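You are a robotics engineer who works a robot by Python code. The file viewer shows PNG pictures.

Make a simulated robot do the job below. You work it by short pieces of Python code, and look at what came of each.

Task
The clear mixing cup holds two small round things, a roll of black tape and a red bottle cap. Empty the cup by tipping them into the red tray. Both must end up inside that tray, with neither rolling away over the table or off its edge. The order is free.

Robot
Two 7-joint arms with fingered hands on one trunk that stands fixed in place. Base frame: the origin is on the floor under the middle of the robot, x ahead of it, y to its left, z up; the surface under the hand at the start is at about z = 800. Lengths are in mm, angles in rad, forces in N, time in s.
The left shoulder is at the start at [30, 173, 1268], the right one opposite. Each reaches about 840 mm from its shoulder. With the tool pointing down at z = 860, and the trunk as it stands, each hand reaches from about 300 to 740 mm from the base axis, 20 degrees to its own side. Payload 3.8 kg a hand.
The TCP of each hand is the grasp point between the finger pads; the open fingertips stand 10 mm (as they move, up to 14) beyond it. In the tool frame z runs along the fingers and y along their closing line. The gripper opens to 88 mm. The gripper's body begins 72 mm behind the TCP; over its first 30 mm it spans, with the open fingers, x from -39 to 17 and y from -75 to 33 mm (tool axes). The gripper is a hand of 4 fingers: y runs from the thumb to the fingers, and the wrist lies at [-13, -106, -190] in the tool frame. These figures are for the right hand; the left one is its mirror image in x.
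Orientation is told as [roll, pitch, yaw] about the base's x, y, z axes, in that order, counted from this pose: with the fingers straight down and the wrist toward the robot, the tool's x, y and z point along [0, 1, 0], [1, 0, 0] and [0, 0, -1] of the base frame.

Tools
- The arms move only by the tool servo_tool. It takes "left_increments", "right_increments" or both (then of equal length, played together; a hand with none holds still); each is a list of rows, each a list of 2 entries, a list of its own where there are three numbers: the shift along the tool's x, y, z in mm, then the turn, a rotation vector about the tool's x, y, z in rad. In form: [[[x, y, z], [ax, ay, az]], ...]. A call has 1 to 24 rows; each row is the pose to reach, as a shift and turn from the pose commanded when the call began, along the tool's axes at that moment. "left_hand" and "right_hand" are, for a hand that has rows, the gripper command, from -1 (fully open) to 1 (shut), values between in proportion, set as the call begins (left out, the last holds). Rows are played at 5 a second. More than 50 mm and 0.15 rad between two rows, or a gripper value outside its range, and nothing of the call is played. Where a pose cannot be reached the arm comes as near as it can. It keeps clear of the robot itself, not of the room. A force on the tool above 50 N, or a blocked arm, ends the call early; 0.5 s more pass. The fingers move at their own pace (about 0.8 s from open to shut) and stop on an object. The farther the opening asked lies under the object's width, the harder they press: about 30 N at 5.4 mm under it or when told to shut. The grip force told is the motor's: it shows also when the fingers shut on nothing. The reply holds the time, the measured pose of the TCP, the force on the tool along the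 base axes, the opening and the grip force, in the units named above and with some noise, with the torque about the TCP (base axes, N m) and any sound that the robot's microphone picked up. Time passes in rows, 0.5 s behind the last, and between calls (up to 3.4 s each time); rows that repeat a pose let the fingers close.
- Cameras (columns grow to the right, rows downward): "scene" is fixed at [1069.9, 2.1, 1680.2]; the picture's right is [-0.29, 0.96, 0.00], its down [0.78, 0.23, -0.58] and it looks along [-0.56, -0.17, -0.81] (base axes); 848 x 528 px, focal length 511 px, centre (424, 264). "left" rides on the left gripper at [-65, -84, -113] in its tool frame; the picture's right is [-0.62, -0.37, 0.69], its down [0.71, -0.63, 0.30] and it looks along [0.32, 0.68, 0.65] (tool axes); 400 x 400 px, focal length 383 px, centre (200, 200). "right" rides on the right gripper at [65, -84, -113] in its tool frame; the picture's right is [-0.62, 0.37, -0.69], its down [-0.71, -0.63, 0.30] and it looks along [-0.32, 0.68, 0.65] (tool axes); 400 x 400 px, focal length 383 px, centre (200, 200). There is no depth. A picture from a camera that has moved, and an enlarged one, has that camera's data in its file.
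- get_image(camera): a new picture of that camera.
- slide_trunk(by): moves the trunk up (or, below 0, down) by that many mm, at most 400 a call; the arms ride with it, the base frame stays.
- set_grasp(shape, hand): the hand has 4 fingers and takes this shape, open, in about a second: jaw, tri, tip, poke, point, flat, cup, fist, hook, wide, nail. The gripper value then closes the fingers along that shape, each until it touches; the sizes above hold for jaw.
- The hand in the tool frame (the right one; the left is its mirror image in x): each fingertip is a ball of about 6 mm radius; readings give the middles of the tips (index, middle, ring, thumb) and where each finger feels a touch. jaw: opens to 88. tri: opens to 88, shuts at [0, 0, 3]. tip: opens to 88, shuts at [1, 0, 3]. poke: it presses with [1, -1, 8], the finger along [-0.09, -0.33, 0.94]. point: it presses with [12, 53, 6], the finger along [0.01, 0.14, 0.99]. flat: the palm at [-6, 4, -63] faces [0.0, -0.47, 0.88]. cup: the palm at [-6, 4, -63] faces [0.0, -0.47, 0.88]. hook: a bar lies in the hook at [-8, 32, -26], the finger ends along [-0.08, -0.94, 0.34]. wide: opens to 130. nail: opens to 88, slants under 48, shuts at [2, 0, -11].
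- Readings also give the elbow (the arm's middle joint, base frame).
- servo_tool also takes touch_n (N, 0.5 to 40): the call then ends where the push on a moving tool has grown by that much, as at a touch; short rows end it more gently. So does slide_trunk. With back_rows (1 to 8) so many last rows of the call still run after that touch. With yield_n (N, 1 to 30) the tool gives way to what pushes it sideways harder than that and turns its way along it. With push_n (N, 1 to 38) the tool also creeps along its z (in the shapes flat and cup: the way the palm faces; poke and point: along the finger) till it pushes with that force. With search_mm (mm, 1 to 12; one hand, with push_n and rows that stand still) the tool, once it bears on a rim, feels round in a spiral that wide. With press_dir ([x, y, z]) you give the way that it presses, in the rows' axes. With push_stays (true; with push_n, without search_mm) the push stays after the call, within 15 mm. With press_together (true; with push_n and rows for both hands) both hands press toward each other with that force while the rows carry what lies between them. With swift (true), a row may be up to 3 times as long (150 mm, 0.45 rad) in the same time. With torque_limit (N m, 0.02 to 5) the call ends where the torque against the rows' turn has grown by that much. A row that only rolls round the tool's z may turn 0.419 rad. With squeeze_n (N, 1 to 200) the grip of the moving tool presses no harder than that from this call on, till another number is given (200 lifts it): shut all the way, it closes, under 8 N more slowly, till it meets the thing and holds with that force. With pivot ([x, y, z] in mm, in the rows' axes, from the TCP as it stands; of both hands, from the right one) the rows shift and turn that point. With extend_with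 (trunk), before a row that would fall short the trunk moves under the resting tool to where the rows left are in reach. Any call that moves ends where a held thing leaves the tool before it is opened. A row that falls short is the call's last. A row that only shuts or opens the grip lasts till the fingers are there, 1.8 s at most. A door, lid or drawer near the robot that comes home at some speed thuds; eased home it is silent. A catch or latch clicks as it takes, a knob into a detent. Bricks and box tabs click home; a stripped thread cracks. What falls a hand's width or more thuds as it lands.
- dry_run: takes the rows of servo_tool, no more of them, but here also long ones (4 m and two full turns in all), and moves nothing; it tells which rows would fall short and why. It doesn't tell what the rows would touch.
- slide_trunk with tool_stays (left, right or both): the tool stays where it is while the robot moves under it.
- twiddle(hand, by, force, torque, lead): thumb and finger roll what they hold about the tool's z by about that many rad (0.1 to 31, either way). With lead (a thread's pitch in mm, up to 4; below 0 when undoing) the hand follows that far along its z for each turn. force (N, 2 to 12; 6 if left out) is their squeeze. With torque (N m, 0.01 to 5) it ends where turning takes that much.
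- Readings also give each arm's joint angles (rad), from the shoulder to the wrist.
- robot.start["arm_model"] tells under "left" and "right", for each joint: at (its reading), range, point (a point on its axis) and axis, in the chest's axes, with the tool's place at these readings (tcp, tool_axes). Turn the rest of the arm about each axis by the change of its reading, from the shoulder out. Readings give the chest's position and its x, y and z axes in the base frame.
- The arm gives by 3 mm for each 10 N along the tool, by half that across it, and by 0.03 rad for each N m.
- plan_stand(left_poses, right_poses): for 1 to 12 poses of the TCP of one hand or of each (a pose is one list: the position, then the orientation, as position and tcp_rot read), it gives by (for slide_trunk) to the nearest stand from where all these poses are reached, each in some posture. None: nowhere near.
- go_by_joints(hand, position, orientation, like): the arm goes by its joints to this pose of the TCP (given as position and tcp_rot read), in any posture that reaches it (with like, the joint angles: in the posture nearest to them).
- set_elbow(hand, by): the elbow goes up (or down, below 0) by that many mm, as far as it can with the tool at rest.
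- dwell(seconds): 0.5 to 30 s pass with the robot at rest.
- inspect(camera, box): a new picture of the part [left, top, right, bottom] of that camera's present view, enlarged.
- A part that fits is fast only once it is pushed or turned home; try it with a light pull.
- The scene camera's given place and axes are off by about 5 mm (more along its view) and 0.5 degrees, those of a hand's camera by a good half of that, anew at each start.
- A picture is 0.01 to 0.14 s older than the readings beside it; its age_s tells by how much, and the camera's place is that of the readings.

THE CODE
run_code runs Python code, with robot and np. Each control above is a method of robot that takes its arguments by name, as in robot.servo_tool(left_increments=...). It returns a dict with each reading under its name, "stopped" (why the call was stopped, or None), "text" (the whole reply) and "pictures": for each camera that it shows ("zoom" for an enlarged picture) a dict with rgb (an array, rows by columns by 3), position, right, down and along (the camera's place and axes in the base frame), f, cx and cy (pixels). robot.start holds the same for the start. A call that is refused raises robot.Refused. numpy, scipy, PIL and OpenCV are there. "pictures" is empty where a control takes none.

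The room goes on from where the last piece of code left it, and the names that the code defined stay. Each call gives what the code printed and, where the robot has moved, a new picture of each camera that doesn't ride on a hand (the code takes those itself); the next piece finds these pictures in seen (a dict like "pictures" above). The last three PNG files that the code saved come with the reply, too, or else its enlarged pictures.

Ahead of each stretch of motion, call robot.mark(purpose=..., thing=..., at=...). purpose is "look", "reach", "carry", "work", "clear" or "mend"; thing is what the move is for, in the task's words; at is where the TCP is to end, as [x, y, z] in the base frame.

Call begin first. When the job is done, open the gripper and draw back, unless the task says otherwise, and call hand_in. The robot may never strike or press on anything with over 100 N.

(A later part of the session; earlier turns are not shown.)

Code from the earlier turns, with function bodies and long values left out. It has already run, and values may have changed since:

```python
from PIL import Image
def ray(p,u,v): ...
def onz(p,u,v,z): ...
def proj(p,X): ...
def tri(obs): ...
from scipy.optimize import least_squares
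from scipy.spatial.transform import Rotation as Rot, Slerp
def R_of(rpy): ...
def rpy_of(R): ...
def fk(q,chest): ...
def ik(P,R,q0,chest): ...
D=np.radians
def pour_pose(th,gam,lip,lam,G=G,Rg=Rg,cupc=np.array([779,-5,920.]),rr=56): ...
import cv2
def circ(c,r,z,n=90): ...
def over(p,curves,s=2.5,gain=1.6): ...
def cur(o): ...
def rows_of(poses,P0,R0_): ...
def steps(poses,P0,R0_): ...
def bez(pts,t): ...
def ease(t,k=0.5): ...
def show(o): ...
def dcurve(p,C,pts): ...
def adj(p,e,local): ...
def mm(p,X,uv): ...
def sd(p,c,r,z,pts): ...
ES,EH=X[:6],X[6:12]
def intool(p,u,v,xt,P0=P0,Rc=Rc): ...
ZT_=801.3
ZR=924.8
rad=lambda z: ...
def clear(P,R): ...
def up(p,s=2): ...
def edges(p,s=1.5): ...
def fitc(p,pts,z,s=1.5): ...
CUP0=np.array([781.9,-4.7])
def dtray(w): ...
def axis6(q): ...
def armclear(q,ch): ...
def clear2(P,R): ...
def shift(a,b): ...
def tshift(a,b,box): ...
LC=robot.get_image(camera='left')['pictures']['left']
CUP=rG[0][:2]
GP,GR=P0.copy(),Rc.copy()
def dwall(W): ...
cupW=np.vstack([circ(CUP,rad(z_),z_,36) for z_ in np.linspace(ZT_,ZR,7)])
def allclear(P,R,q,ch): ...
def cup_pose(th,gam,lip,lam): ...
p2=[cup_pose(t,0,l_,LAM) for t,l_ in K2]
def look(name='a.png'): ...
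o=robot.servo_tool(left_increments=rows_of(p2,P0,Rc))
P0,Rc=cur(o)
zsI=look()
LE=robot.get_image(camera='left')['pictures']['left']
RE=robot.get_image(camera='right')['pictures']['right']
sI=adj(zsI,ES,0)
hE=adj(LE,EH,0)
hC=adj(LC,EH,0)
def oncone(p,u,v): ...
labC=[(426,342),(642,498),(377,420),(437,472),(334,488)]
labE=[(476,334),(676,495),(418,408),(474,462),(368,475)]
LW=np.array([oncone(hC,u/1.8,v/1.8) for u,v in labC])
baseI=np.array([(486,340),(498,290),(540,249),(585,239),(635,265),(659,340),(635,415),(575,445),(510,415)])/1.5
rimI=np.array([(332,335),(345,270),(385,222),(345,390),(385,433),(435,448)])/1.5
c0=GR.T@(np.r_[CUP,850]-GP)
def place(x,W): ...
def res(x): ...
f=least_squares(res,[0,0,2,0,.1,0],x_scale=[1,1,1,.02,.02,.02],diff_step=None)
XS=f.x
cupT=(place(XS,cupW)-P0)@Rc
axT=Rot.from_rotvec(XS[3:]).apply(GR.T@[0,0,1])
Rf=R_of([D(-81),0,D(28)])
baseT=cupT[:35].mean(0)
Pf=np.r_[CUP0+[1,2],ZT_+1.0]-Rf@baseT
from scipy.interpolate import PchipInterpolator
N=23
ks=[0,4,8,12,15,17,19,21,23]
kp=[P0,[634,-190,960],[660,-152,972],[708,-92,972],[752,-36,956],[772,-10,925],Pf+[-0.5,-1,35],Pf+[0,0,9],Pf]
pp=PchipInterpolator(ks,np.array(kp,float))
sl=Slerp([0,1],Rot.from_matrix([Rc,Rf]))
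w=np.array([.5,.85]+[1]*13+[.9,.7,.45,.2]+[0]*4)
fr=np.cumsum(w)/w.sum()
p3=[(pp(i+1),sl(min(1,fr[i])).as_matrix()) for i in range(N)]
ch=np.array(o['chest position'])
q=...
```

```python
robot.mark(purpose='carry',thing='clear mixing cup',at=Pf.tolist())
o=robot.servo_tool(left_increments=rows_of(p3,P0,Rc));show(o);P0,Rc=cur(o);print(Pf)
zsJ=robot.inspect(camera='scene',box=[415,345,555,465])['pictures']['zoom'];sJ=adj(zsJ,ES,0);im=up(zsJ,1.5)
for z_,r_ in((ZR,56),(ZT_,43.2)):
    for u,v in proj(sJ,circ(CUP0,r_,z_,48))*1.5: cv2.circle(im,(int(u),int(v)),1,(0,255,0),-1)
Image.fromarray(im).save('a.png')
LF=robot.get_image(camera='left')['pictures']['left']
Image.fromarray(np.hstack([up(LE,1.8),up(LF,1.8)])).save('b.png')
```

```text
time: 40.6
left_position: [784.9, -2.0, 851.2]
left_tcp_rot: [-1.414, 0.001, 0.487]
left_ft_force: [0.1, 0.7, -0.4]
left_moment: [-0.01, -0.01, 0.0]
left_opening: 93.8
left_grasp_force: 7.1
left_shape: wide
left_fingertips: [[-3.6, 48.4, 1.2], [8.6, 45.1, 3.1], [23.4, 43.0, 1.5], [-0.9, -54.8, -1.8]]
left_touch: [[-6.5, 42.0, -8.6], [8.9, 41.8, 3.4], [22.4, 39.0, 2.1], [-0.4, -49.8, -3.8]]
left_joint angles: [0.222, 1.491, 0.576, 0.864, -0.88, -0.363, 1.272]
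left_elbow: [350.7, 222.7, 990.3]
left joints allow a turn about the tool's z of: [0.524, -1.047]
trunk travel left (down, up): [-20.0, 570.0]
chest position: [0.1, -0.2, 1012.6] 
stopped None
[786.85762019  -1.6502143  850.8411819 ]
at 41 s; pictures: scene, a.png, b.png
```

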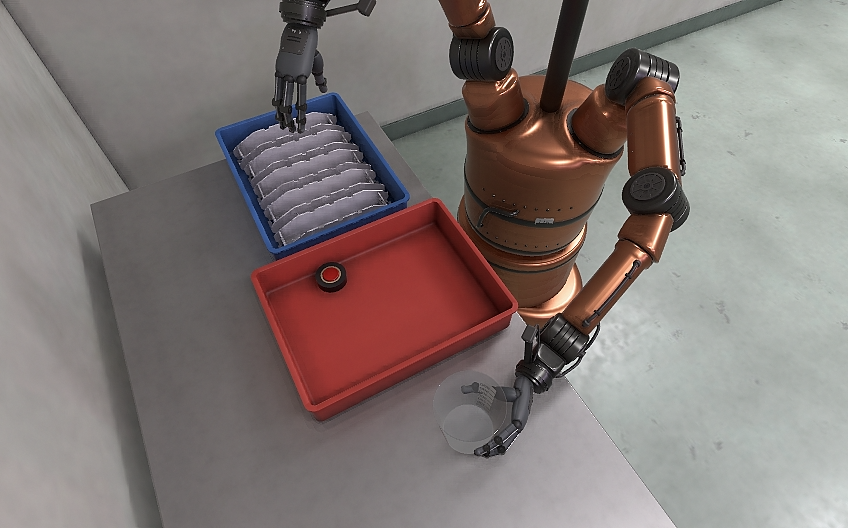

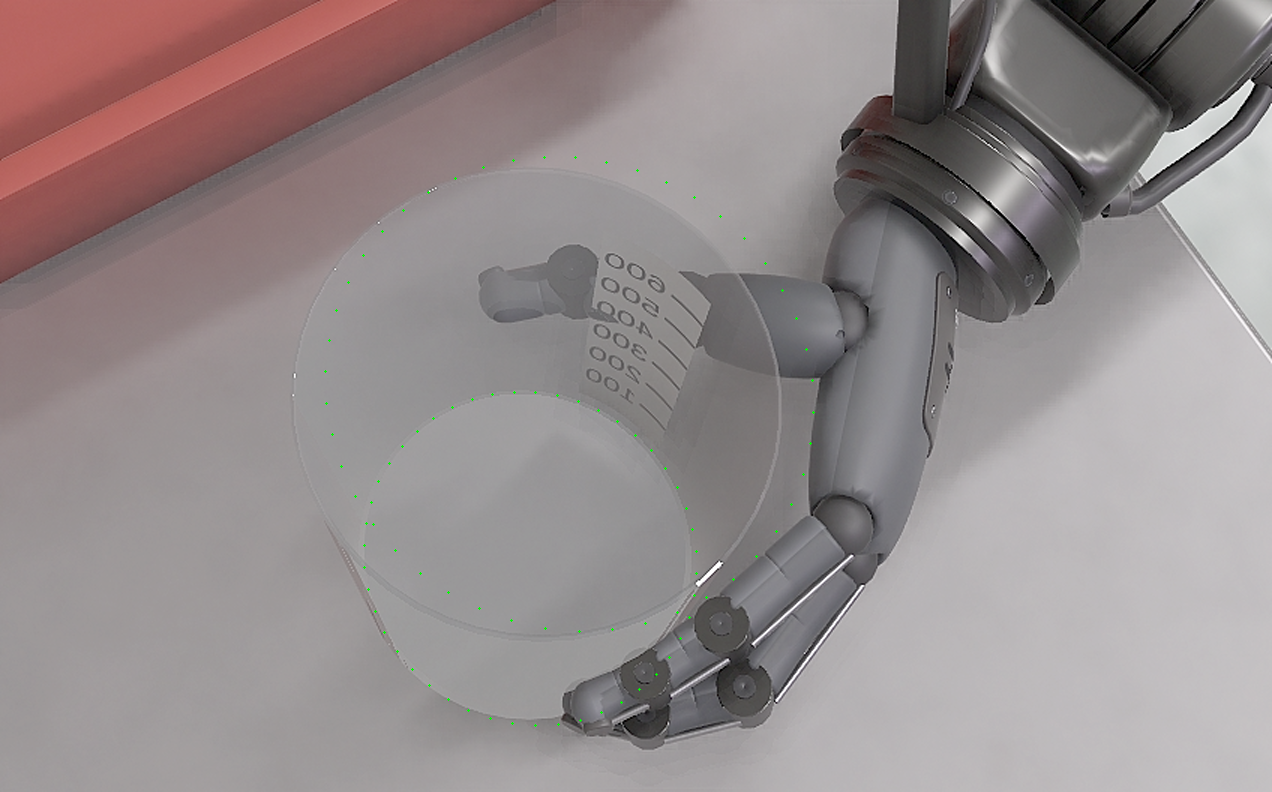

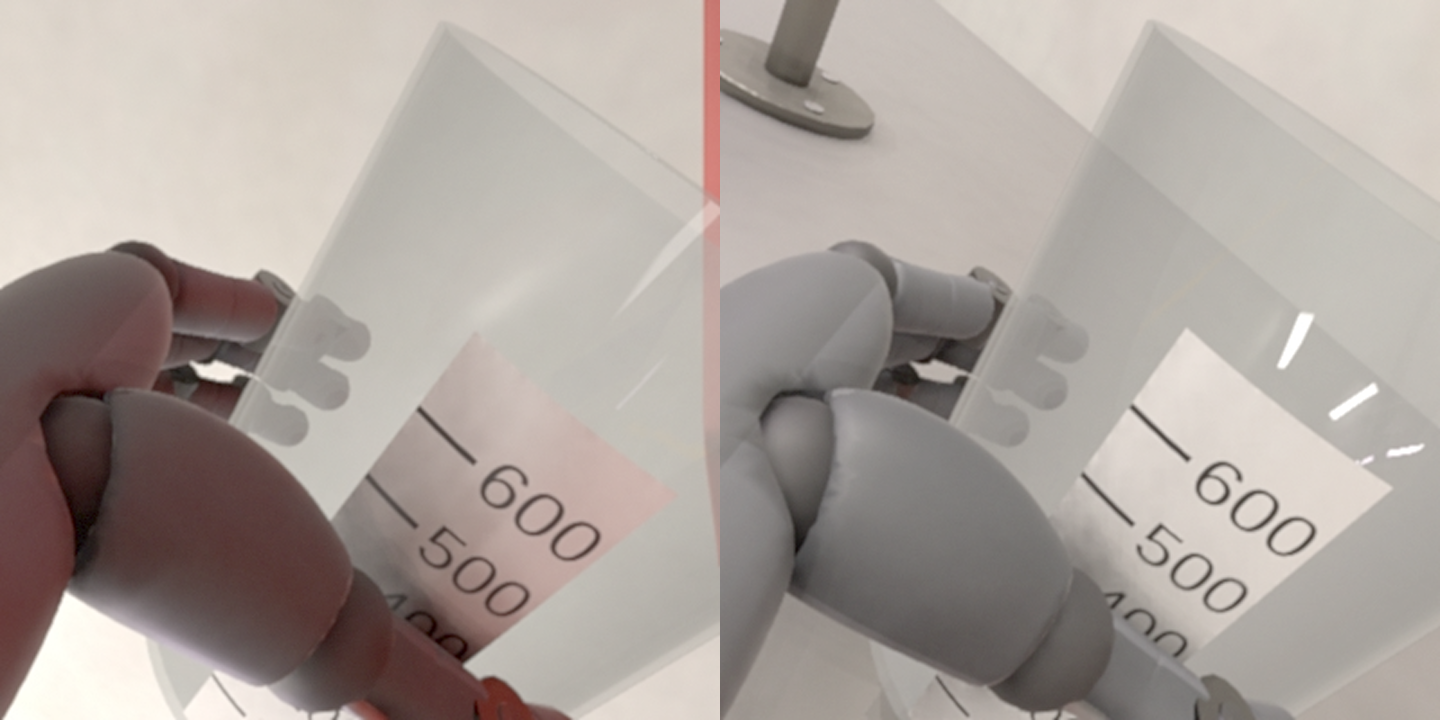

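```python
zh_=Rc[:,2]*[1,1,0];zh_/=np.linalg.norm(zh_)
offs=[(0,0),(1.5,0),(6,0),(20,2),(45,8),(75,22),(103,46),(125,78),(140,110),(147,132),(150,142)]
p4=[(P0-b*zh_+[0,0,h],Rc) for b,h in offs]
print(robot.dry_run(left_increments=rows_of(p4,P0,Rc))['text'])
robot.mark(purpose='clear',thing='clear mixing cup',at=p4[-1][0].tolist())
o=robot.servo_tool(left_increments=rows_of(p4,P0,Rc),left_hand=-1);show(o);P0,Rc=cur(o)
zsK=robot.inspect(camera='scene',box=[420,350,530,470])['pictures']['zoom'];sK=adj(zsK,ES,0);im=up(zsK,1.2)
for z_,r_ in((ZR,56),(ZT_,43.2)):
    for u,v in proj(sK,circ(CUP0,r_,z_,48))*1.2: cv2.circle(im,(int(u),int(v)),1,(0,255,0),-1)
Image.fromarray(im).save('a.png')
zT2=robot.inspect(camera='scene',box=[230,180,550,440])['pictures']['zoom'];Image.fromarray(zT2['rgb']).save('b.png')
zT3=robot.inspect(camera='scene',box=[285,240,375,315])['pictures']['zoom'];Image.fromarray(zT3['rgb']).save('c.png')
```

```text
every row is in reach
left fingertips at the last pose, as now bent (base frame): [[759.0, 151.0, 996.0], [756.0, 149.0, 983.0], [752.0, 153.0, 969.0], [666.0, 107.0, 994.0]]
time: 44.0
left_position: [715.4, 131.0, 992.4]
left_tcp_rot: [-1.412, 0.003, 0.487]
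left_ft_force: [0.4, -0.1, 0.4]
left_moment: [-0.02, -0.01, 0.0]
left_opening: 129.7
left_grasp_force: 0.0
left_shape: wide
left_fingertips: [[-5.4, 71.0, -11.8], [9.0, 71.2, -10.8], [22.3, 70.8, -15.4], [0.1, -70.9, -13.5]]
left_joint angles: [0.539, 0.925, 0.637, 1.47, -0.88, -0.361, 1.365]
left_elbow: [275.5, 344.8, 1132.6]
left joints allow a turn about the tool's z of: [1.396, -1.571]
trunk travel left (down, up): [-20.0, 570.0]
chest position: [0.4, 0.1, 1013.2] 
stopped None
at 44 s; pictures: scene, a.png, b.png, c.png
```

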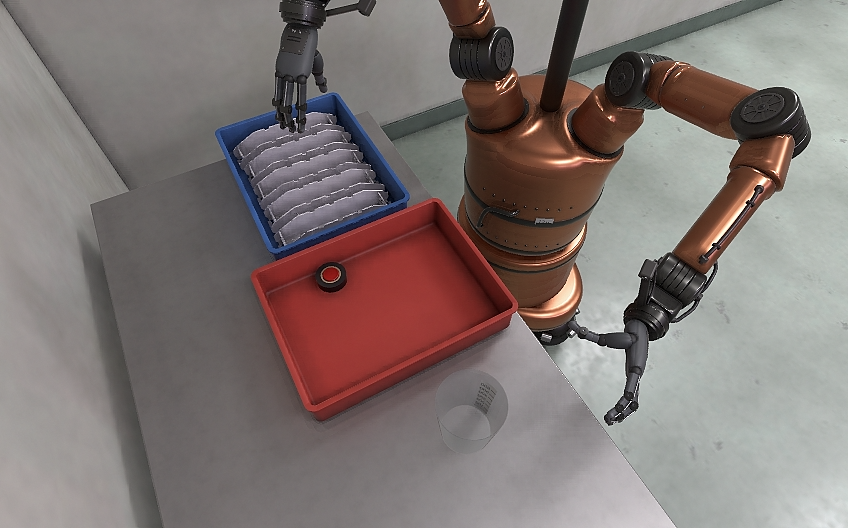

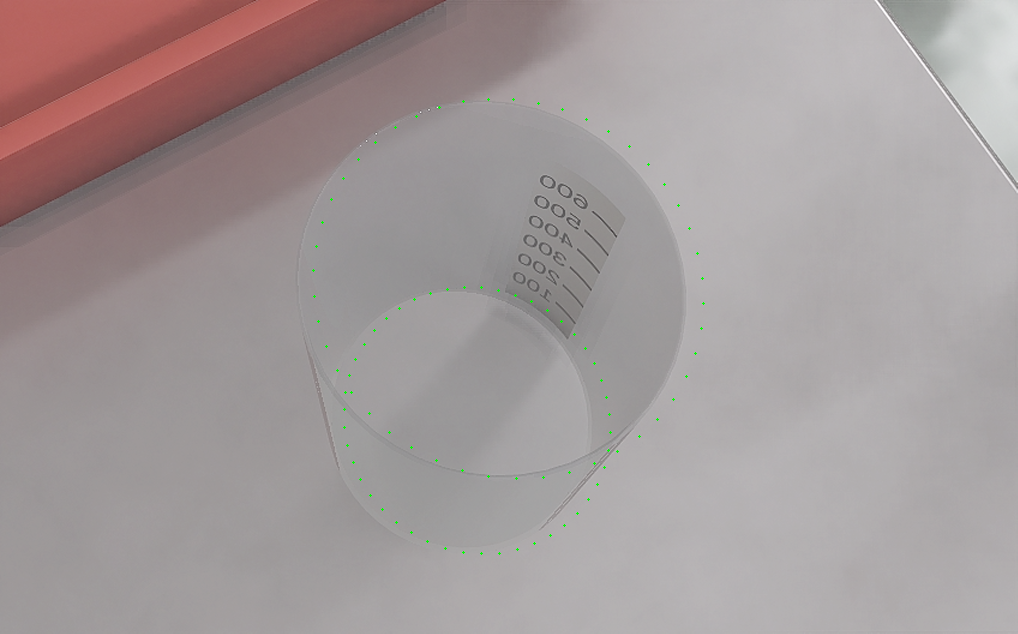

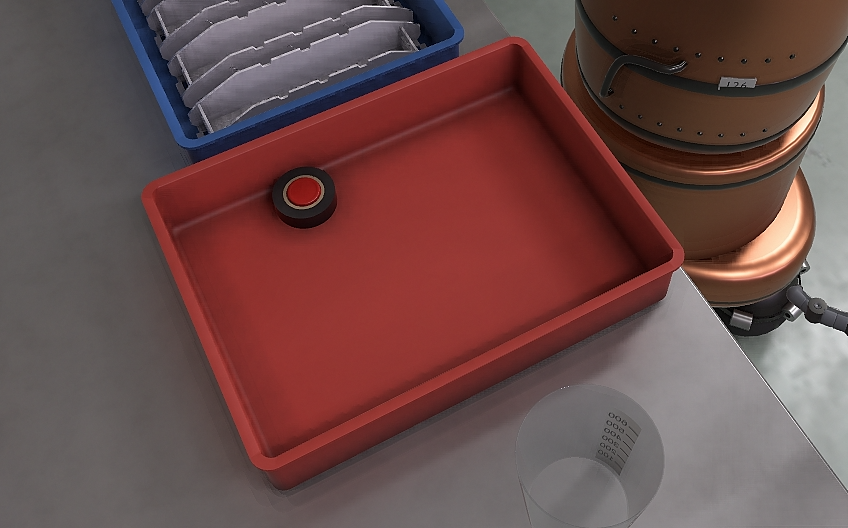

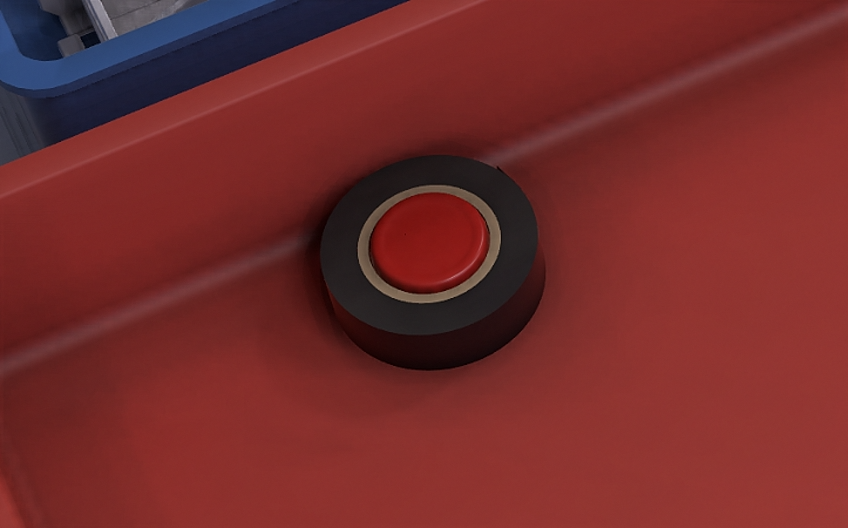

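Request:
hand_in()

```text
Handed in.
```

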